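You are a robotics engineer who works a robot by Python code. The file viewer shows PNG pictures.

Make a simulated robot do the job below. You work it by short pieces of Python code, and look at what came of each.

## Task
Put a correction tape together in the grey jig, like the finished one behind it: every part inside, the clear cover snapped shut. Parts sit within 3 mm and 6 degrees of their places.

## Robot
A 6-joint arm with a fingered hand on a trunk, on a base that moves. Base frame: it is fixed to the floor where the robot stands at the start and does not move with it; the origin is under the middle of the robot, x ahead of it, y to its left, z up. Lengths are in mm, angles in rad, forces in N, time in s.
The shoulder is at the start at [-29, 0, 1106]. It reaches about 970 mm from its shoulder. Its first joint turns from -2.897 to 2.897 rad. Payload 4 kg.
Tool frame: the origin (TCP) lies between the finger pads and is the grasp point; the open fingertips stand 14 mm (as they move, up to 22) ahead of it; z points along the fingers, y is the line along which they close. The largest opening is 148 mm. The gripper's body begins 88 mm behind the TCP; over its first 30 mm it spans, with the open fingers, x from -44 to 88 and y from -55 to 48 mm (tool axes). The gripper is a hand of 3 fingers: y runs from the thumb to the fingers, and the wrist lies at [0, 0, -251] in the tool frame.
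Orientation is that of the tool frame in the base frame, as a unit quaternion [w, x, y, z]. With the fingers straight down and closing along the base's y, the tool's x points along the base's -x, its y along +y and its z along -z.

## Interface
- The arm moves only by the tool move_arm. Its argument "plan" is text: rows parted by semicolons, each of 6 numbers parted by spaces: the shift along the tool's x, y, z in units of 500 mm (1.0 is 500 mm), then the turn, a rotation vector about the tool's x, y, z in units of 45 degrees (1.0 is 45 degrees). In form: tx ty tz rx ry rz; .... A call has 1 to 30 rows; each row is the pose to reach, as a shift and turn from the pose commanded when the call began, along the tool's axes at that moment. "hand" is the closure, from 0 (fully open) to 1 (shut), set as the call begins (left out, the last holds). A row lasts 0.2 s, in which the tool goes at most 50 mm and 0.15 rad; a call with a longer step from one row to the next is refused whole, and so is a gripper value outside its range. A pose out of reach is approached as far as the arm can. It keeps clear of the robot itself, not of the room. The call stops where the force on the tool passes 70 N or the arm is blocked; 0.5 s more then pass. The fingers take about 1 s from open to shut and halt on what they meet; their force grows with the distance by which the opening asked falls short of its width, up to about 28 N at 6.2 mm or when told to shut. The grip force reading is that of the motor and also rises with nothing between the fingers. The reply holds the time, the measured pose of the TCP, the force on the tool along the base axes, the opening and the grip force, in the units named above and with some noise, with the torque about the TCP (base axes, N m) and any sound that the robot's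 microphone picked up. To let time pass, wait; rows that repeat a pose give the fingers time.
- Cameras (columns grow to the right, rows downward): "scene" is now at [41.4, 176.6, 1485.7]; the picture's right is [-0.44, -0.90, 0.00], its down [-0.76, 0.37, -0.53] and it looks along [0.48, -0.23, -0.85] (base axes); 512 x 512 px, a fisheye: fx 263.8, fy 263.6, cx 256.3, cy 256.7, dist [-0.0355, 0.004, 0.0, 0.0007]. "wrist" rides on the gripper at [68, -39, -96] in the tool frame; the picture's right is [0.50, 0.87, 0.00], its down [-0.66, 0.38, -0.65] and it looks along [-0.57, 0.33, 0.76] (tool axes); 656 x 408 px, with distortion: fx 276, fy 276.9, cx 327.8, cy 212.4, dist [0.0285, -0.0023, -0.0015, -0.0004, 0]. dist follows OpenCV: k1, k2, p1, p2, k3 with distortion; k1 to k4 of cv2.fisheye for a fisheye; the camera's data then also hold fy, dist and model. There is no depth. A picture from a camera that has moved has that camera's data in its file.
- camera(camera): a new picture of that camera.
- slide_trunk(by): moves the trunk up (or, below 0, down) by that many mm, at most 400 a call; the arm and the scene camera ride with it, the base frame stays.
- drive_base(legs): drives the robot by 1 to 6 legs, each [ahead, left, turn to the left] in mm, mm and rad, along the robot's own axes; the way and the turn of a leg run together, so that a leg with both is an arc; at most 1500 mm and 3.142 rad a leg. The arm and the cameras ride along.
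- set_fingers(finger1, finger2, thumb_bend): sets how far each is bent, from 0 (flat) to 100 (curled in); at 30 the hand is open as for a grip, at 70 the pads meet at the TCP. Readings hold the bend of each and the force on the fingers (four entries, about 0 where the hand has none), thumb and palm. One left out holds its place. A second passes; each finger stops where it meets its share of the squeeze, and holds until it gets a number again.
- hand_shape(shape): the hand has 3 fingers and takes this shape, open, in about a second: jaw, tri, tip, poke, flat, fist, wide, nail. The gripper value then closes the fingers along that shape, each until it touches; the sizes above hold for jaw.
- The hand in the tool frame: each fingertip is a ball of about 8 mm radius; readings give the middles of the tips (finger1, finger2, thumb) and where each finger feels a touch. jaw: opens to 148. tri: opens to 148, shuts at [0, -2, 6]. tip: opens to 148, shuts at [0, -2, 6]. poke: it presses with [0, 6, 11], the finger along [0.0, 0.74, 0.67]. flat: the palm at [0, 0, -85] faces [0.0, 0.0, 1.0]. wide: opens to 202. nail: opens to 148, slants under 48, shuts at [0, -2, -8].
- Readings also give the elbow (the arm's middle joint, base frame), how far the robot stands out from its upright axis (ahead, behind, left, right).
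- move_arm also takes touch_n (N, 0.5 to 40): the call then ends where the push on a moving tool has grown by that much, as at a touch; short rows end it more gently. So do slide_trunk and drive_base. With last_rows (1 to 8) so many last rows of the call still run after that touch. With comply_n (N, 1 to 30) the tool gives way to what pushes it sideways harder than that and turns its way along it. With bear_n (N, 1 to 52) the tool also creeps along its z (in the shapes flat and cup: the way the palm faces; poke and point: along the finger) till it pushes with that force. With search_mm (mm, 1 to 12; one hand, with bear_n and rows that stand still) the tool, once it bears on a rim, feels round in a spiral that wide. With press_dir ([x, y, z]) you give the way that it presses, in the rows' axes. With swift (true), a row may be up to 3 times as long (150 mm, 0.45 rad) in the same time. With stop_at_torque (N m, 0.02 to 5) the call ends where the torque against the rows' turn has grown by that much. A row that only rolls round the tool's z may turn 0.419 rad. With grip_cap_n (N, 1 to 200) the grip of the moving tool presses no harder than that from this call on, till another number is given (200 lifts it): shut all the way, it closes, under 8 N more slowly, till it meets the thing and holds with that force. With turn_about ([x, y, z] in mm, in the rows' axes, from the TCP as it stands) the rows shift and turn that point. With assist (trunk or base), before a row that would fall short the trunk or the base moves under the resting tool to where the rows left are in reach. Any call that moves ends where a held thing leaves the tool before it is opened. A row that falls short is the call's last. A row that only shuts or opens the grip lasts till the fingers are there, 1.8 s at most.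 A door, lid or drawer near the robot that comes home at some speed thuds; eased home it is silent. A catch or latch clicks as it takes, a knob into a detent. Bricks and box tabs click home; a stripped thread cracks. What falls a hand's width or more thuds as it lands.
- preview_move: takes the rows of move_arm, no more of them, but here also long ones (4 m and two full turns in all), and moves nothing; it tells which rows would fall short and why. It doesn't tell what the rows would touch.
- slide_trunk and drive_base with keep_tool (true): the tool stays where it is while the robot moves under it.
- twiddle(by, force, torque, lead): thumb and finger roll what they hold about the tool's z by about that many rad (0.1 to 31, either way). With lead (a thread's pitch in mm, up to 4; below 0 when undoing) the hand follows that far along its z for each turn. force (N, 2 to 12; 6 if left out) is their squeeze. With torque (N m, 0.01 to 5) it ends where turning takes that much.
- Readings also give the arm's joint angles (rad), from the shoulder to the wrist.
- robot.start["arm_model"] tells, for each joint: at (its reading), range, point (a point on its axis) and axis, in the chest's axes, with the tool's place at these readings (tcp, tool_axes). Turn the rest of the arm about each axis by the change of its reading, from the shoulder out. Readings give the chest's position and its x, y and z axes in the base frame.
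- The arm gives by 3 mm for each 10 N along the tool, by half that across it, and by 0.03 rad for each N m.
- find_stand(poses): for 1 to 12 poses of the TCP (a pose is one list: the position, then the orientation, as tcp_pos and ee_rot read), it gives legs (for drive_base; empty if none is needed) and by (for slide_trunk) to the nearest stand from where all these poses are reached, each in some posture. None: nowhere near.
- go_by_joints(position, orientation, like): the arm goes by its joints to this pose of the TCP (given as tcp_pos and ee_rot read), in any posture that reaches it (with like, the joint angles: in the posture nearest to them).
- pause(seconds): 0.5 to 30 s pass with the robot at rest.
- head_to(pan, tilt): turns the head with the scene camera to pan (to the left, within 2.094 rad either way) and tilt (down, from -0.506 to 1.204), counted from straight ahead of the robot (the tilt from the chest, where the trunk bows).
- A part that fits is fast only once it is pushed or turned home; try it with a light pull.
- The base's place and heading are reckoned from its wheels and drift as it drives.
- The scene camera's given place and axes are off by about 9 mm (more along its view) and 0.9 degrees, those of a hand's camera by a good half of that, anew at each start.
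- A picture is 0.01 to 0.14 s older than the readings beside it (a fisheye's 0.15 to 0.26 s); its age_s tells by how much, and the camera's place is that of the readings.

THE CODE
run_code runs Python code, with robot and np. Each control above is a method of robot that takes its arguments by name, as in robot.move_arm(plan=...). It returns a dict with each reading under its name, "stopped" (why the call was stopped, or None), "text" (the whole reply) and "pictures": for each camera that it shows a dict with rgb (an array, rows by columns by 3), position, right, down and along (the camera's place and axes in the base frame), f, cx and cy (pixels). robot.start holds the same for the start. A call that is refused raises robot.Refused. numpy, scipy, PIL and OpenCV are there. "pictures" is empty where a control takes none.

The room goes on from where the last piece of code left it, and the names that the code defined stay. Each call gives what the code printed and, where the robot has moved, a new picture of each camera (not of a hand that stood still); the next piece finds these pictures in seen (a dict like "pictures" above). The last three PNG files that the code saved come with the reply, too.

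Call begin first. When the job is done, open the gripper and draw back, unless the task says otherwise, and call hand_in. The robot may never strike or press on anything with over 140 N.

Request:
begin()

```text
The code runs in /workdir/runs/start0.
time_s: 0.0
tcp_pos: [180.2, -379.9, 1051.0]
ee_rot: [0.0, 0.0, 1.0, 0.001]
ft_force: [-0.4, -0.2, 0.7]
torque: [-0.02, 0.04, -0.01]
gripper_width: 147.9
gripper_force: 0.0
shape: jaw
bend: [30.0, 30.0, 30.0]
finger forces: [0.0, 0.1, 0.0, 0.0, 0.0, 0.1]
fingertips: [[71.1, 40.8, 5.4], [-71.6, 41.3, 5.8], [-0.2, -82.1, 5.6]]
joint angles: [1.131, 0.169, 0.0, 1.918, 0.162, 0.995, -2.787]
elbow: [67.1, -88.6, 1457.8]
trunk travel left (down, up): [-257.0, 60.0]
robot x, y, heading: [2.6, 2.6, -0.003]
stands out: [264.0, 289.0, 353.0, 471.0]
chest position: [-59.1, -0.7, 1110.6]
chest axes: [[0.9889, 0.0, -0.1487], [0.0, 1.0, 0.0], [0.1487, 0.0, 0.9889]]
head pan, tilt: [-0.457, 1.011]
at 0 s; pictures: scene, wrist
```

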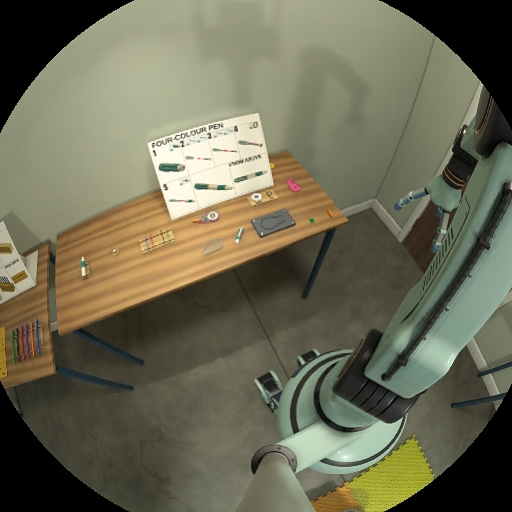

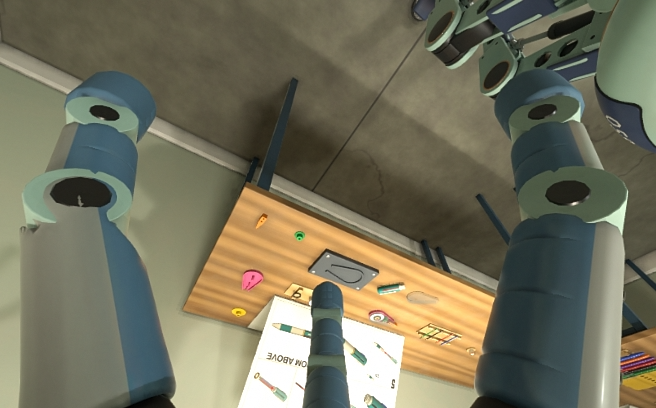

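```python
import pprint
s=robot.start
for k,v in s.items():
    if k not in('pictures','text'): print(k, v)
for c,p in s['pictures'].items():
    print(c,{k:v for k,v in p.items() if k!='rgb'})
from PIL import Image
import cv2
im=Image.fromarray(s['pictures']['scene']['rgb']).crop((130,100,360,280)).resize((1150,900),Image.LANCZOS); im.save('a.png')
im=Image.fromarray(s['pictures']['wrist']['rgb']).crop((200,180,500,408)).resize((1200,912),Image.LANCZOS).rotate(180); im.save('b.png')
```

```text
stopped None
time_s 0.0
tcp_pos [180.2, -379.9, 1051.0]
ee_rot [0.0, 0.0, 1.0, 0.001]
ft_force [-0.4, -0.2, 0.7]
torque [-0.02, 0.04, -0.01]
gripper_width 147.9
gripper_force 0.0
shape jaw
bend [30.0, 30.0, 30.0]
finger forces [0.0, 0.1, 0.0, 0.0, 0.0, 0.1]
fingertips [[71.1, 40.8, 5.4], [-71.6, 41.3, 5.8], [-0.2, -82.1, 5.6]]
joint angles [1.131, 0.169, 0.0, 1.918, 0.162, 0.995, -2.787]
elbow [67.1, -88.6, 1457.8]
trunk travel left (down, up) [-257.0, 60.0]
robot x, y, heading [2.6, 2.6, -0.003]
stands out [264.0, 289.0, 353.0, 471.0]
chest position [-59.1, -0.7, 1110.6]
chest axes [[0.9889, 0.0, -0.1487], [0.0, 1.0, 0.0], [0.1487, 0.0, 0.9889]]
head pan, tilt [-0.457, 1.011]
arm_model {'at': [1.13167, 0.17, 0.0, 1.91847, 0.16144, 0.99501, -2.78659], 'range': [[-2.86234, 2.86234], [-1.46608, 2.05949], [0.0, 0.0], [0.03491, 2.56563], [-2.86234, 2.86234], [-2.00713, 2.00713], [-3.00197, 3.00197]], 'point': [[30.0, 0.0, -167.5], [30.0, 0.0, 0.0], [38.1, -17.2, 110.7], [72.9, -91.2, 362.6], [121.7, -195.2, 340.9], [208.6, -380.1, 224.6], [219.0, -380.1, 155.4]], 'axis': [[0.0, 0.0, -1.0], [0.9051, 0.4252, 0.0], [0.0, 0.0, 0.0], [0.9051, 0.4252, 0.0], [0.3695, -0.7865, -0.4949], [0.9272, 0.3477, 0.1397], [0.1491, -0.0001, -0.9888]], 'slides': [False, False, False, False, False, False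, False], 'tcp': [245.9, -380.1, -23.3], 'tool_axes': [[-0.9888, -0.0001, -0.1491], [0.0, 1.0, -0.0001], [0.1491, -0.0001, -0.9888]]}
scene {'position': array([  41.4,  176.6, 1485.7]), 'right': array([-0.4414, -0.8973,  0.    ]), 'down': array([-0.7602,  0.374 , -0.5313]), 'along': array([ 0.4768, -0.2346, -0.8472]), 'f': 263.8, 'cx': 256.3, 'cy': 256.7, 'fy': 263.6, 'dist': array([-0.0355,  0.004 ,  0.    ,  0.0007]), 'model': 'fisheye', 'age_s': 0.212}
wrist {'position': array([ 112.6, -419.1, 1146.7]), 'right': array([-0.5006,  0.8657, -0.0014]), 'down': array([0.655 , 0.3798, 0.6532]), 'along': array([ 0.566 ,  0.3261, -0.7572]), 'f': 276.0, 'cx': 327.8, 'cy': 212.4, 'fy': 276.9, 'dist': array([ 0.0285, -0.0023, -0.0015, -0.0004,  0.    ]), 'model': 'radial', 'age_s': 0.027}
at 0 s; pictures: a.png, b.png
```

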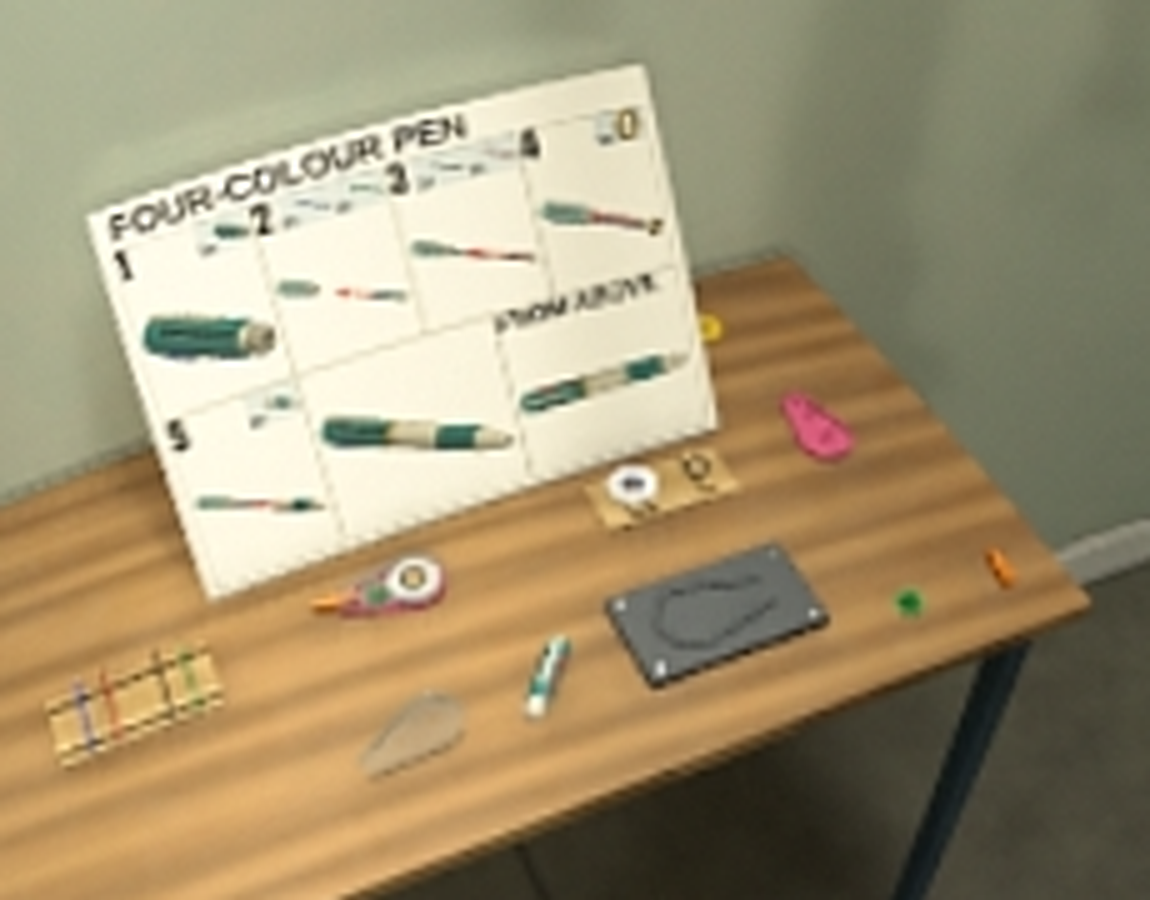

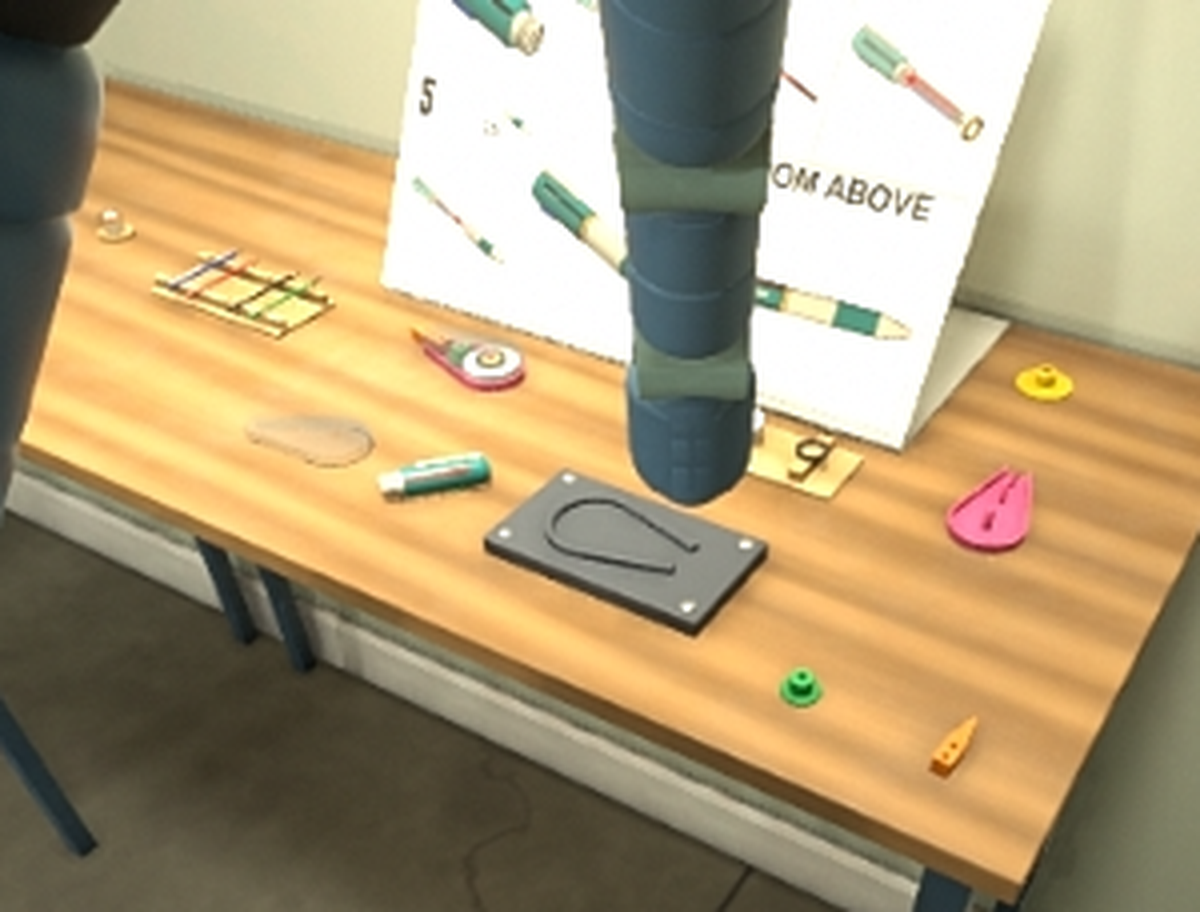

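```python
from scipy.spatial.transform import Rotation as Rot
def ray(p,u,v):
    x=(u-p['cx'])/p['f']; y=(v-p['cy'])/p.get('fy',p['f'])
    K=np.array([[p['f'],0,p['cx']],[0,p.get('fy',p['f']),p['cy']],[0,0,1.]])
    pt=np.array([[[u,v]]],float)
    if p.get('model')=='fisheye':
        q=cv2.fisheye.undistortPoints(pt,K,np.array(p['dist'],float))[0,0]
    else:
        q=cv2.undistortPoints(pt,K,np.array(p['dist'],float))[0,0]
    d=q[0]*np.array(p['right'])+q[1]*np.array(p['down'])+np.array(p['along'])
    return np.array(p['position'],float), d/np.linalg.norm(d)
def proj(p,X):
    X=np.atleast_2d(np.array(X,float))
    R=np.array([p['right'],p['down'],p['along']],float)
    Y=(X-np.array(p['position']))@R.T
    K=np.array([[p['f'],0,p['cx']],[0,p.get('fy',p['f']),p['cy']],[0,0,1.]])
    if p.get('model')=='fisheye':
        o=cv2.fisheye.projectPoints(Y[None],np.zeros(3),np.zeros(3),K,np.array(p['dist'],float))[0][0]
    else:
        o=cv2.projectPoints(Y,np.zeros(3),np.zeros(3),K,np.array(p['dist'],float))[0][:,0]
    return o
def onz(p,u,v,z):
    o,d=ray(p,u,v); return o+d*(z-o[2])/d[2]
def tri(obs):
    A=np.zeros((3,3));b=np.zeros(3);rs=[]
    for p,u,v in obs:
        o,d=ray(p,u,v);M=np.eye(3)-np.outer(d,d);A+=M;b+=M@o;rs.append((o,M))
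    X=np.linalg.solve(A,b)
    return X,[round(float(np.linalg.norm(M@(X-o))),1) for o,M in rs]
S0=s['pictures']['scene'];W0=s['pictures']['wrist']
def sa(x,y): return (130+x/5-.5,100+y/5-.5)
def wb(x,y): return (200+(1200-x)/4-.5,180+(912-y)/4-.5)
for n,a,b in [('green',(909,602),(801,688)),('tip',(1000,568),(953,748)),('pink',(818,430),(992,515)),('yellow',(708,328),(1045,382)),('jigscrew',(620,604),(567,478)),('js2',(660,667),(503,533)),('js3',(773,553),(746,545)),('js4',(815,613),(687,607)),('sample',(413,578),(490,357)),('cover',(415,735),(312,440)),('corner',(1088,598),(1020,888)),('ring',(696,468),(812,452)),('boardR',(717,428),(903,450)),('boardL',(212,600),(383,287))]:
    print(n,tri([(S0,*sa(*a)),(W0,*wb(*b))]))
```

```text
green (array([ 495.46255897, -270.72891127,  758.13553689]), [8.2, 8.2])
tip (array([ 492.86302888, -352.80311784,  760.59274778]), [8.2, 8.2])
pink (array([ 682.39496772, -304.66516961,  758.46572763]), [8.3, 8.3])
yellow (array([ 835.94913662, -285.30481148,  762.09899211]), [8.1, 8.1])
jigscrew (array([574.52992597, -75.70065222, 769.91184884]), [8.6, 8.6])
js2 (array([511.13228185, -75.52565989, 771.09891754]), [8.9, 8.9])
js3 (array([ 571.7492305 , -197.86920204,  768.75644513]), [7.9, 7.9])
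js4 (array([ 508.50655372, -196.19915403,  769.6471401 ]), [7.9, 7.9])
sample (array([663.56510018,  47.17594309, 770.93952052]), [8.5, 8.5])
cover (array([537.98457519,  92.91077864, 762.3696803 ]), [9.7, 9.7])
corner (array([ 442.6095724 , -407.17959719,  749.69773974]), [11.0, 11.0])
ring (array([ 675.89475424, -188.88346245,  767.47934445]), [8.4, 8.4])
boardR (array([ 720.36023626, -231.87279266,  757.33440984]), [7.8, 7.8])
boardL (array([721.1408782 , 189.47247361, 762.39725799]), [10.4, 10.4])
at 0 s; pictures: none, as the robot has not moved
```

```python
R0=np.diag([-1.,1,-1])
def Rz(a): return Rot.from_euler('z',a,degrees=True).as_matrix()
def Rdown(yaw): return Rz(yaw)@R0
def q2R(q): return Rot.from_quat([q[1],q[2],q[3],q[0]]).as_matrix()
def R2q(R):
    q=Rot.from_matrix(R).as_quat(); return [q[3],q[0],q[1],q[2]]
last=dict(s)
LOG=[]
def upd(r):
    global last
    last=r; LOG.append({k:v for k,v in r.items() if k!='pictures'}); return r
def pose(r=None):
    r=r or last
    return np.array(r['tcp_pos'],float), q2R(r['ee_rot'])
def yaw_of(R):
    M=R@R0.T; return np.degrees(np.arctan2(M[1,0]-M[0,1],M[0,0]+M[1,1]))
def brief(r=None):
    r=r or last
    p,R=pose(r)
    print('t',r['time_s'],'p',p,'yaw %.1f'%yaw_of(R),'zax',np.round(R[:,2],3),'F',r['ft_force'],'T',r['torque'],'w',r['gripper_width'],'gf',r['gripper_force'],'stop',r['stopped'], {k:v for k,v in r.items() if 'sound' in k or 'heard' in k})
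def rows_to(p0,Ra,p1,Rb,step=40,astep=0.13,n=None):
    d=Ra.T@(np.array(p1,float)-p0); rv=Rot.from_matrix(Ra.T@Rb).as_rotvec()
    if n is None: n=max(1,int(np.ceil(np.linalg.norm(d)/step)),int(np.ceil(np.linalg.norm(rv)/astep)))
    return [np.r_[d*(i+1)/n/500, rv*(i+1)/n/(np.pi/4)] for i in range(n)]
def plan(rows): return '; '.join(' '.join('%.6f'%x for x in r) for r in rows)
def goto(p1,Rb=None,step=40,hold=1,quiet=False,**kw):
    p0,Ra=pose()
    if Rb is None: Rb=Ra
    if np.isscalar(Rb): Rb=Rdown(Rb)
    rows=rows_to(p0,Ra,p1,Rb,step)
    if len(rows)>29:
        r=upd(robot.move_arm(plan=plan(rows[:28]),**kw))
        if r['stopped']: brief(); return r
        return goto(p1,Rb,step,hold,quiet,**kw)
    rows+= [rows[-1]]*min(hold,30-len(rows))
    r=upd(robot.move_arm(plan=plan(rows),**kw))
    if not quiet or r['stopped']: brief()
    return r
PICS={}
def snap(name,cam='wrist'):
    r=robot.camera(camera=cam); p=r['pictures'][cam]; 
    if 'tcp_pos' in r: upd(r)
    p=dict(p); p['tcp']=pose(); p['r']={k:v for k,v in last.items() if k!='pictures'}; PICS[name]=p; return p
def show(p,fn,box=None,sc=2,rot=0):
    im=Image.fromarray(p['rgb'])
    if box: im=im.crop(box)
    im=im.resize((int(im.width*sc),int(im.height*sc)),Image.BICUBIC)
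    if rot: im=im.rotate(rot,expand=True)
    im.save(fn)
r=goto([500,-150,900],0)
print(r['text']); print(r['pictures'].keys())
```

```text
t 2.9 p [ 501.  -151.4  899.3] yaw 0.0 zax [ 0.     0.002 -1.   ] F [1.1, -0.1, 0.3] T [-0.01, -0.01, -0.03] w 147.9 gf 0.0 stop None {}
time_s: 2.9
tcp_pos: [501.0, -151.4, 899.3]
ee_rot: [0.0, 0.0, 1.0, 0.001]
ft_force: [1.1, -0.1, 0.3]
torque: [-0.01, -0.01, -0.03]
gripper_width: 147.9
gripper_force: 0.0
shape: jaw
bend: [30.0, 30.0, 30.0]
finger forces: [0.0, 0.0, 0.1, 0.0, 0.0, 0.0]
fingertips: [[71.1, 40.8, 5.4], [-71.6, 41.3, 5.8], [-0.2, -82.1, 5.6]]
joint angles: [0.283, 0.576, 0.0, 1.616, 0.056, 0.806, -1.89]
elbow: [239.9, -64.2, 1360.3]
joints allow a turn about the tool's z of: [4.887, -1.047]
trunk travel left (down, up): [-257.0, 60.0]
robot x, y, heading: [2.5, 2.6, -0.003]
stands out: [583.0, 289.0, 352.0, 260.0]
chest position: [-59.3, -0.8, 1110.6]
chest axes: [[0.9889, 0.0, -0.1485], [0.0, 1.0, 0.0001], [0.1485, -0.0001, 0.9889]]
head pan, tilt: [-0.457, 1.011]
dict_keys([])
at 3 s; pictures: scene, wrist
```

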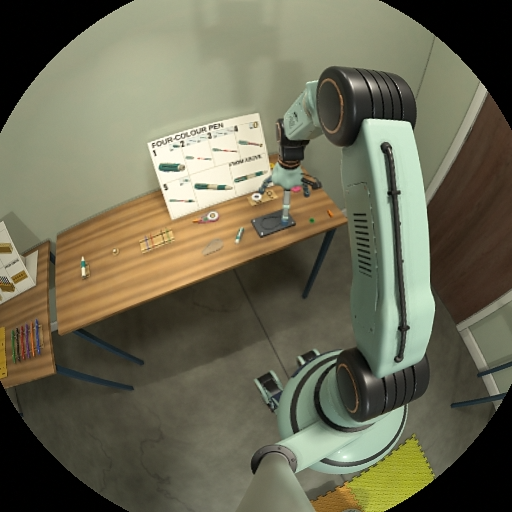

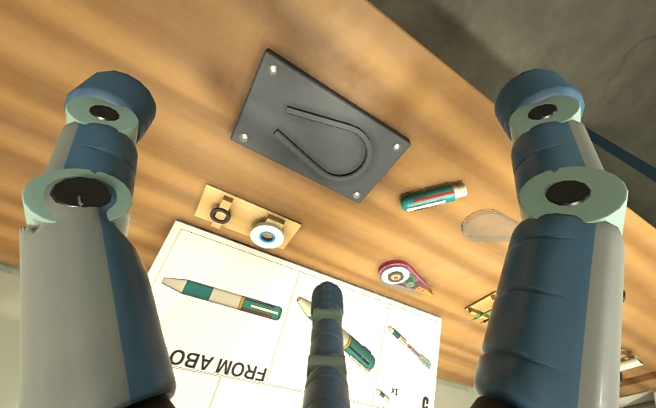

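```python
P=lambda p,yaw: list(map(float,p))+[float(x) for x in R2q(Rdown(yaw))]
for ps in [[P([836,-285,760],-90)],[P([836,-285,760],-90),P([836,-285,860],-90),P([540,-135,770],-90),P([540,-135,870],-90),P([495,-352,760],-90),P([538,93,760],-90),P([663,47,830],-90)]]:
    r=robot.find_stand(poses=ps); print(r['text'])
r=goto([560,0,860],-90)
r=goto([650,47,825],-90)
p=snap('sample1'); show(p,'a.png',box=(228,80,428,260),sc=5)
```

```text
legs: [[375.0, 0.0, 0.0]]
by: -100.0
legs: [[300.0, -75.0, 0.0]]
by: -100.0
t 5.8 p [558.8   1.2 858.5] yaw -90.2 zax [-0.006 -0.008 -1.   ] F [0.4, 0.8, 0.1] T [-0.01, 0.02, 0.01] w 147.9 gf 0.1 stop None {}
t 6.9 p [649.5  46.  824.8] yaw -89.9 zax [ 0.004  0.004 -1.   ] F [-0.3, -0.5, 0.1] T [-0.04, -0.02, 0.0] w 147.9 gf 0.1 stop None {}
at 7 s; pictures: scene, wrist, a.png
```

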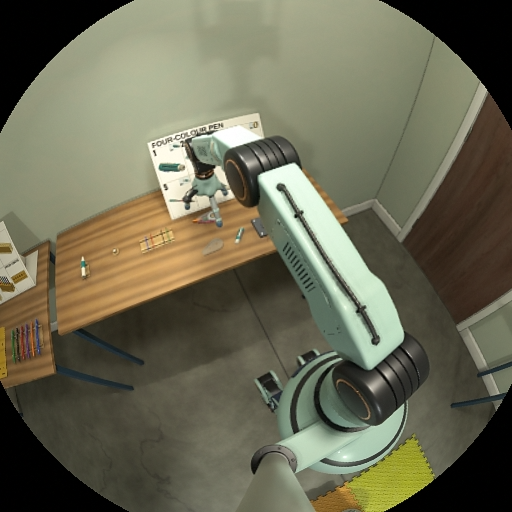

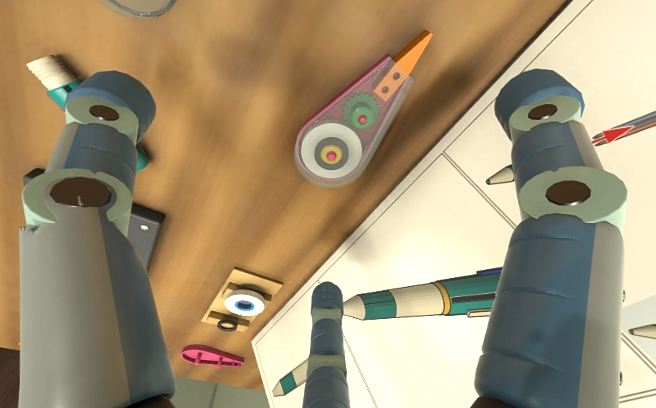

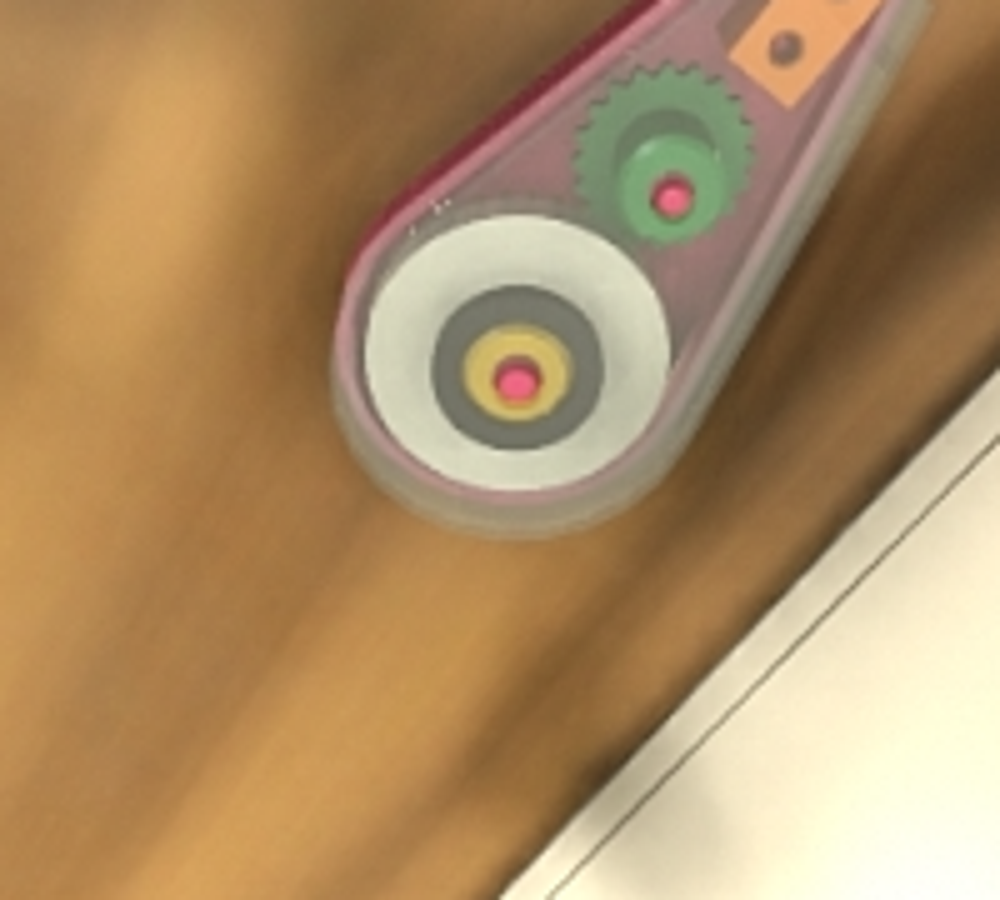

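```python
r=goto([655,55,797],-90)
p=snap('sample2'); show(p,'a.png',box=(250,30,490,270),sc=4)
r=goto([650,120,797],-90)
p=snap('sample3'); show(p,'b.png',box=(230,120,470,360),sc=4)
```

```text
t 7.8 p [656.5  57.3 797.4] yaw -89.8 zax [ 0.003  0.003 -1.   ] F [-0.3, 0.6, 0.1] T [0.0, 0.02, 0.04] w 147.9 gf 0.0 stop None {}
t 8.6 p [651.4 118.9 799.1] yaw -89.9 zax [ 0.001 -0.004 -1.   ] F [-0.2, -0.7, 0.4] T [-0.03, 0.02, -0.01] w 147.9 gf 0.0 stop None {}
at 9 s; pictures: scene, wrist, a.png, b.png
```

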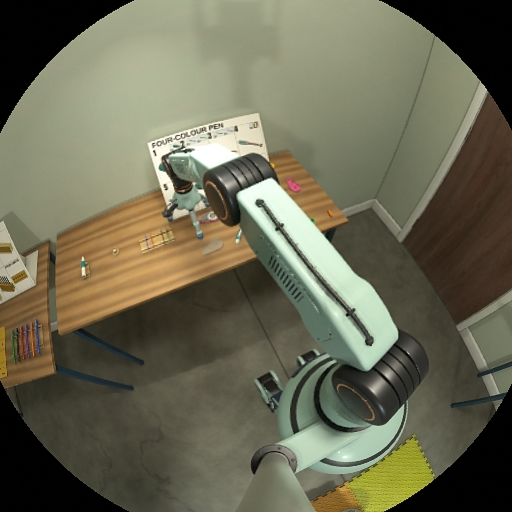

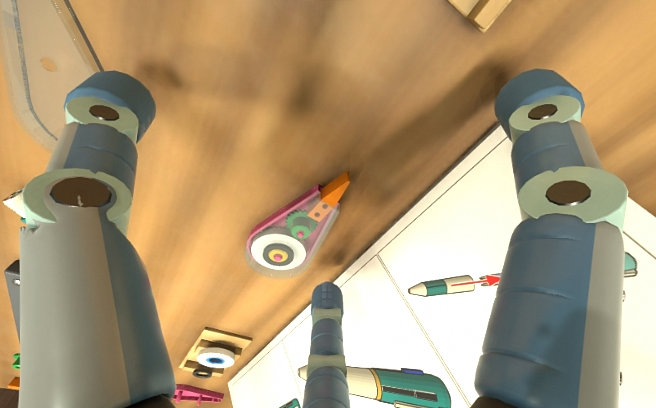

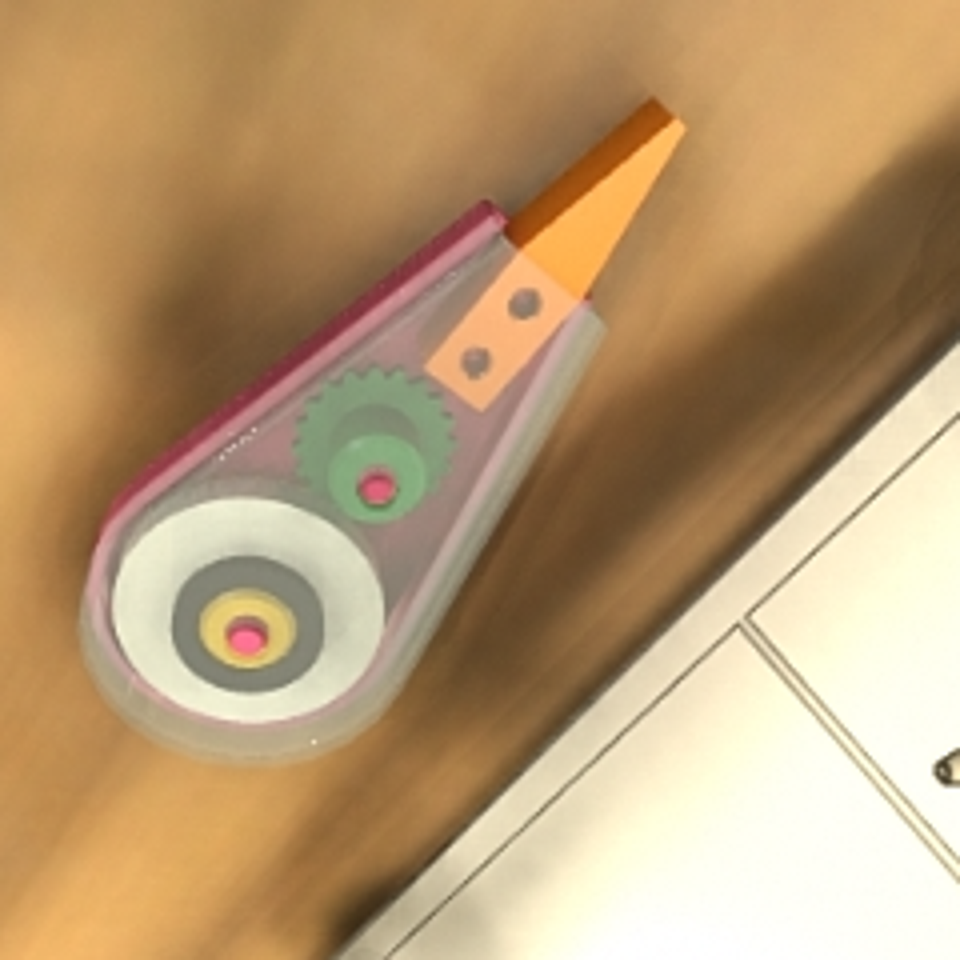

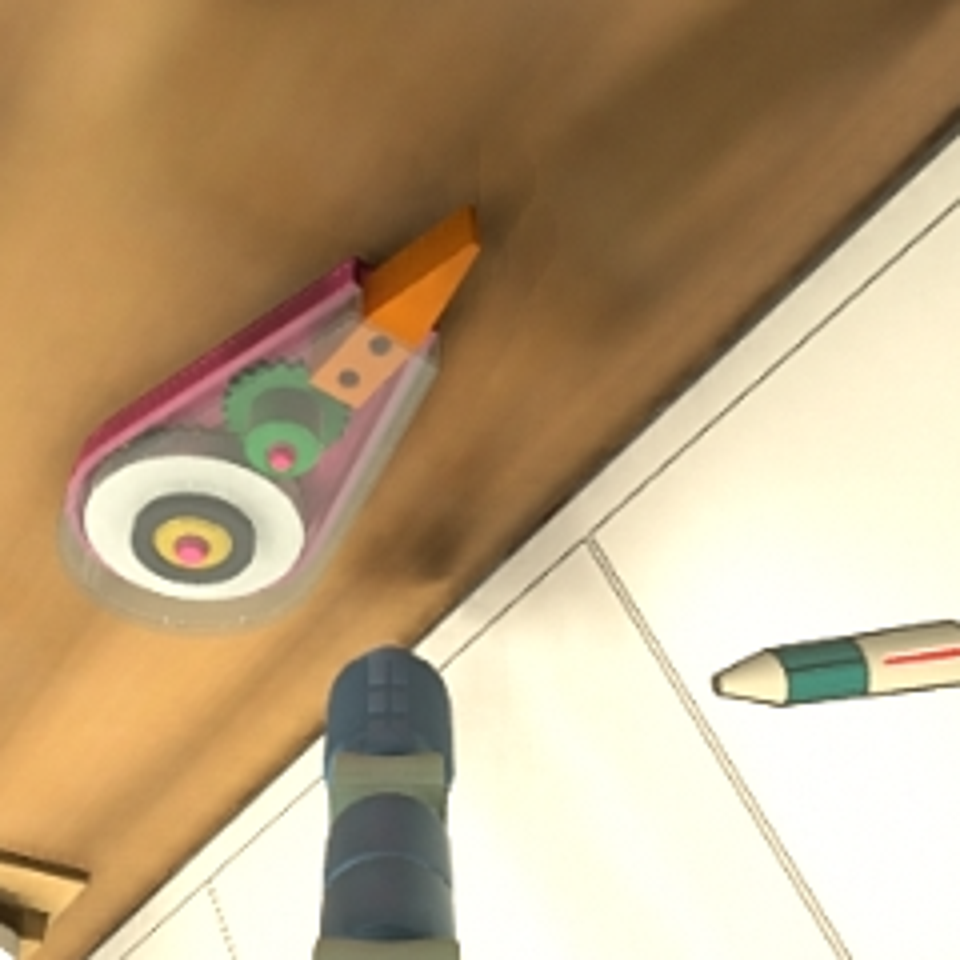

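```python
r=goto([640,100,840],-90,quiet=True)
r=goto([630,-140,830],-90,quiet=True)
r=goto([650,-160,805],-90)
p=snap('rack1'); show(p,'a.png',box=(250,60,490,300),sc=4)
r=goto([630,-100,805],-90)
p=snap('rack2'); show(p,'b.png',box=(250,120,490,360),sc=4)
r=goto([620,-270,805],-90)
p=snap('shell1'); show(p,'c.png',box=(250,100,490,340),sc=4)
```

```text
t 12.3 p [ 648.4 -160.8  805. ] yaw -89.8 zax [ 0.003  0.006 -1.   ] F [-0.5, -0.9, -0.3] T [0.0, -0.02, 0.0] w 147.9 gf 0.1 stop None {}
t 13.1 p [632.7 -98.2 804.9] yaw -89.8 zax [-0.001 -0.004 -1.   ] F [-0.1, 0.1, -0.5] T [-0.02, 0.0, 0.02] w 147.9 gf 0.1 stop None {}
t 14.7 p [ 620.1 -270.8  805.5] yaw -90.2 zax [ 0.006 -0.003 -1.   ] F [0.5, -0.2, -0.6] T [0.0, -0.03, 0.03] w 147.9 gf 0.0 stop None {}
at 15 s; pictures: scene, wrist, a.png, b.png, c.png
```

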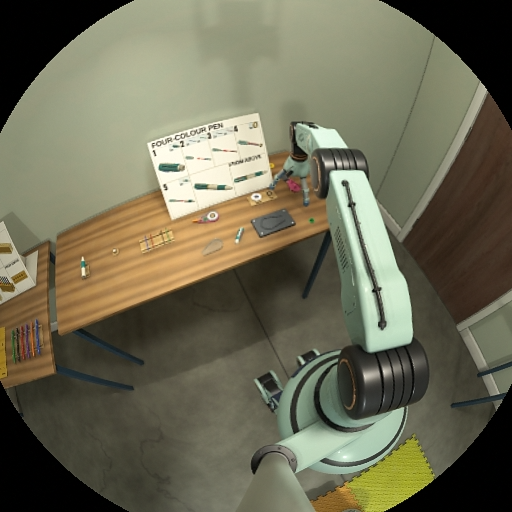

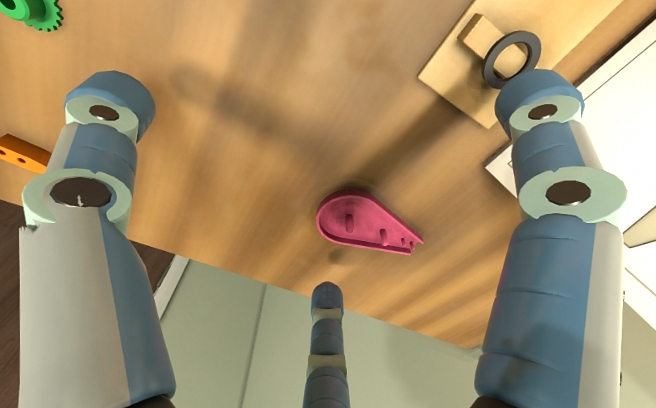

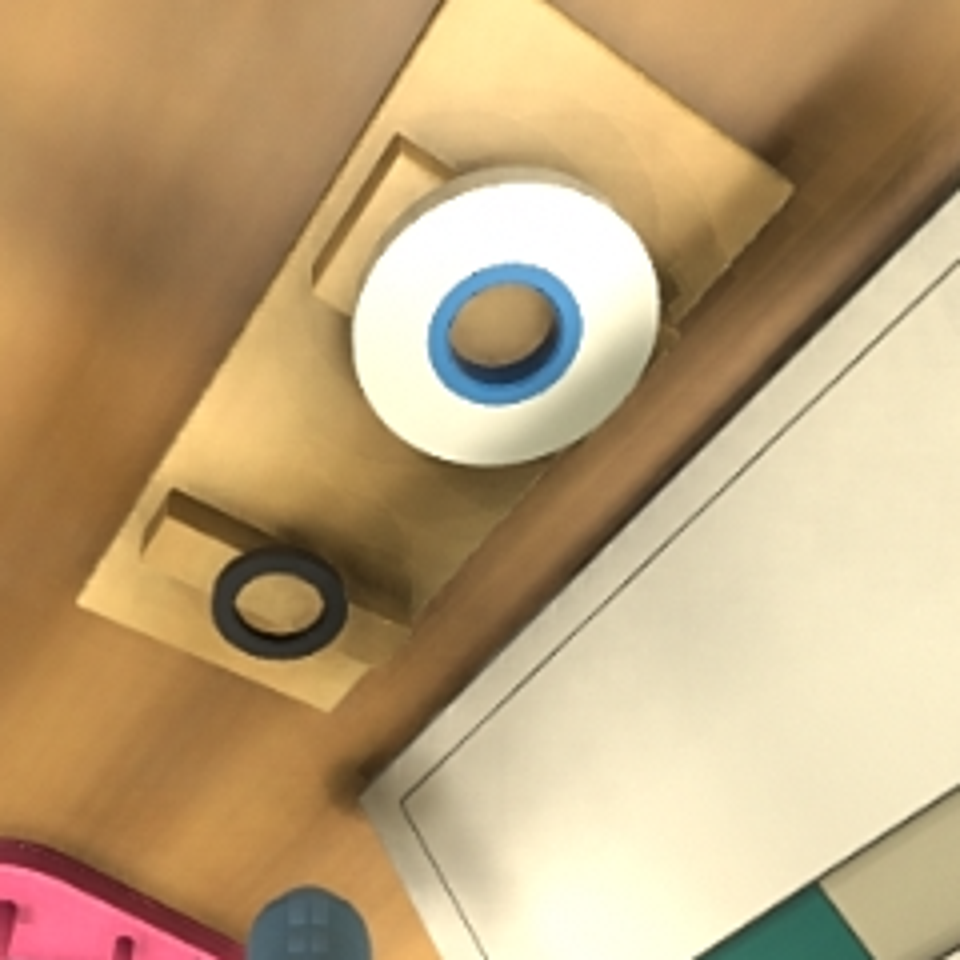

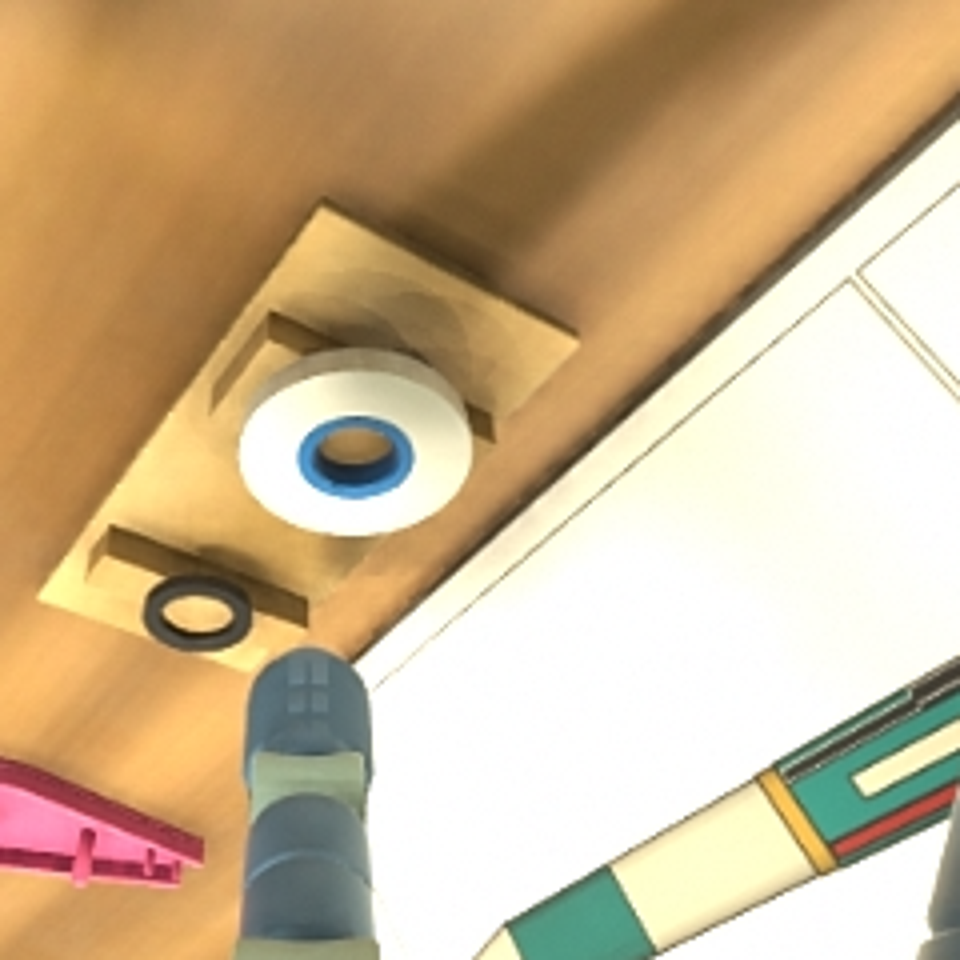

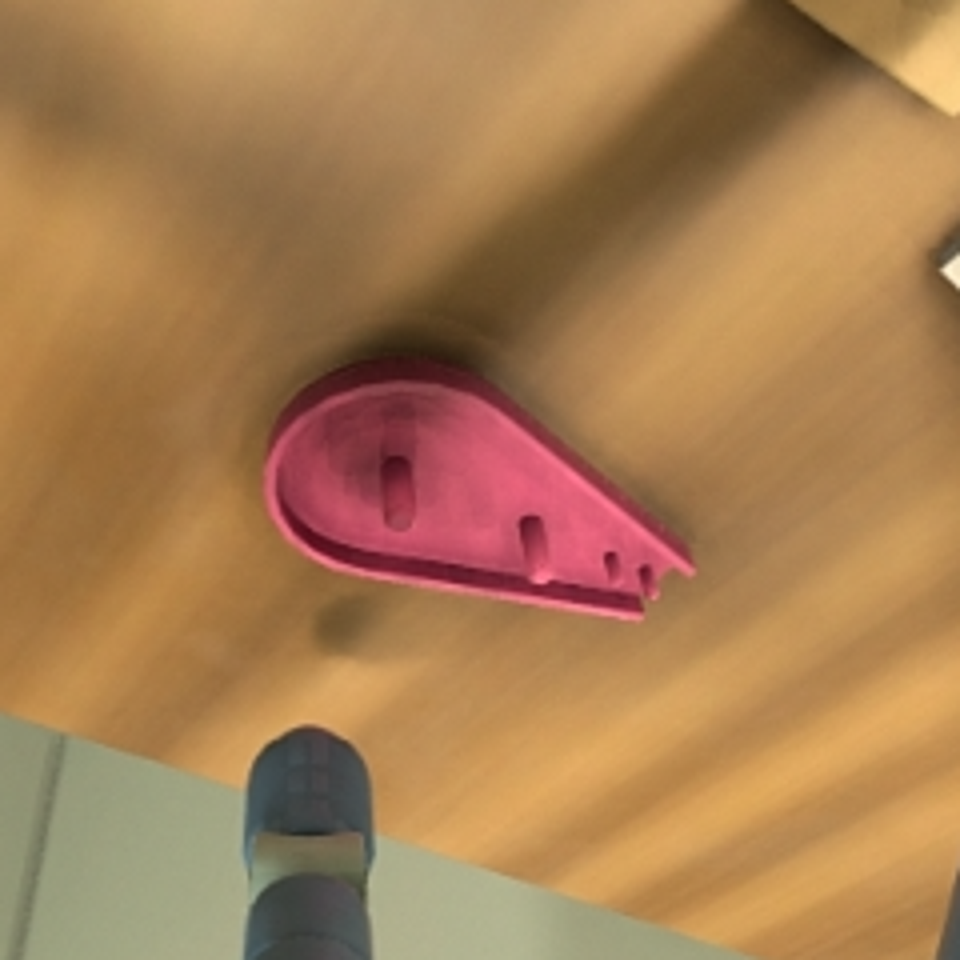

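```python
r=goto([495,-290,805],-90)
p=snap('green1'); show(p,'a.png',box=(180,60,480,300),sc=4)
r=goto([520,-100,840],-90,quiet=True)
r=goto([535,85,840],-90,quiet=True)
r=goto([535,85,800],-90)
p=snap('cover1'); show(p,'b.png',box=(200,50,460,290),sc=4)
r=goto([535,150,800],-90)
p=snap('cover2'); show(p,'c.png',box=(170,120,430,360),sc=4)
for i in range(5):
    r=upd(robot.pause(seconds=0.5)); print(r['tcp_pos'],r['ee_rot'],r['joint angles'],r['chest position'],r['robot x, y, heading'],r['ft_force'])
```

```text
t 16.1 p [ 495.8 -292.2  809.1] yaw -90.3 zax [-0.003  0.    -1.   ] F [0.1, -0.2, -0.6] T [-0.02, 0.02, 0.02] w 147.9 gf 0.1 stop None {}
t 20.0 p [533.3  83.8 801.2] yaw -90.2 zax [ 0.  0. -1.] F [0.1, 0.7, 0.1] T [-0.02, -0.01, 0.02] w 147.9 gf 0.1 stop None {}
t 20.9 p [535.2 150.6 800.3] yaw -90.2 zax [ 0.001 -0.001 -1.   ] F [-0.3, 0.1, -0.3] T [0.0, -0.03, -0.02] w 147.9 gf 0.0 stop None {}
[535.2, 150.2, 800.3] [0.001, 0.708, 0.706, 0.001] [-0.26, 0.82, 0.0, 1.464, -0.059, 0.712, 0.305] [-59.1, -0.7, 1110.6] [2.6, 2.6, -0.003] [0.4, 0.9, -0.9]
[535.2, 150.2, 800.3] [0.001, 0.708, 0.706, 0.001] [-0.258, 0.82, 0.0, 1.464, -0.058, 0.712, 0.305] [-59.1, -0.7, 1110.6] [2.6, 2.6, -0.003] [0.2, -0.4, -0.3]
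[535.2, 150.2, 800.3] [0.001, 0.708, 0.706, 0.001] [-0.258, 0.82, 0.0, 1.464, -0.058, 0.712, 0.305] [-59.1, -0.7, 1110.6] [2.6, 2.6, -0.003] [0.2, -0.1, -0.2]
[535.2, 150.2, 800.3] [0.001, 0.708, 0.706, 0.001] [-0.258, 0.82, 0.0, 1.464, -0.058, 0.712, 0.305] [-59.1, -0.7, 1110.6] [2.6, 2.6, -0.003] [0.0, 0.2, 0.3]
[535.2, 150.2, 800.3] [0.001, 0.708, 0.706, 0.001] [-0.258, 0.82, 0.0, 1.464, -0.058, 0.712, 0.305] [-59.1, -0.7, 1110.6] [2.6, 2.6, -0.003] [0.5, -0.1, -0.5]
at 23 s; pictures: scene, wrist, a.png, b.png, c.png
```

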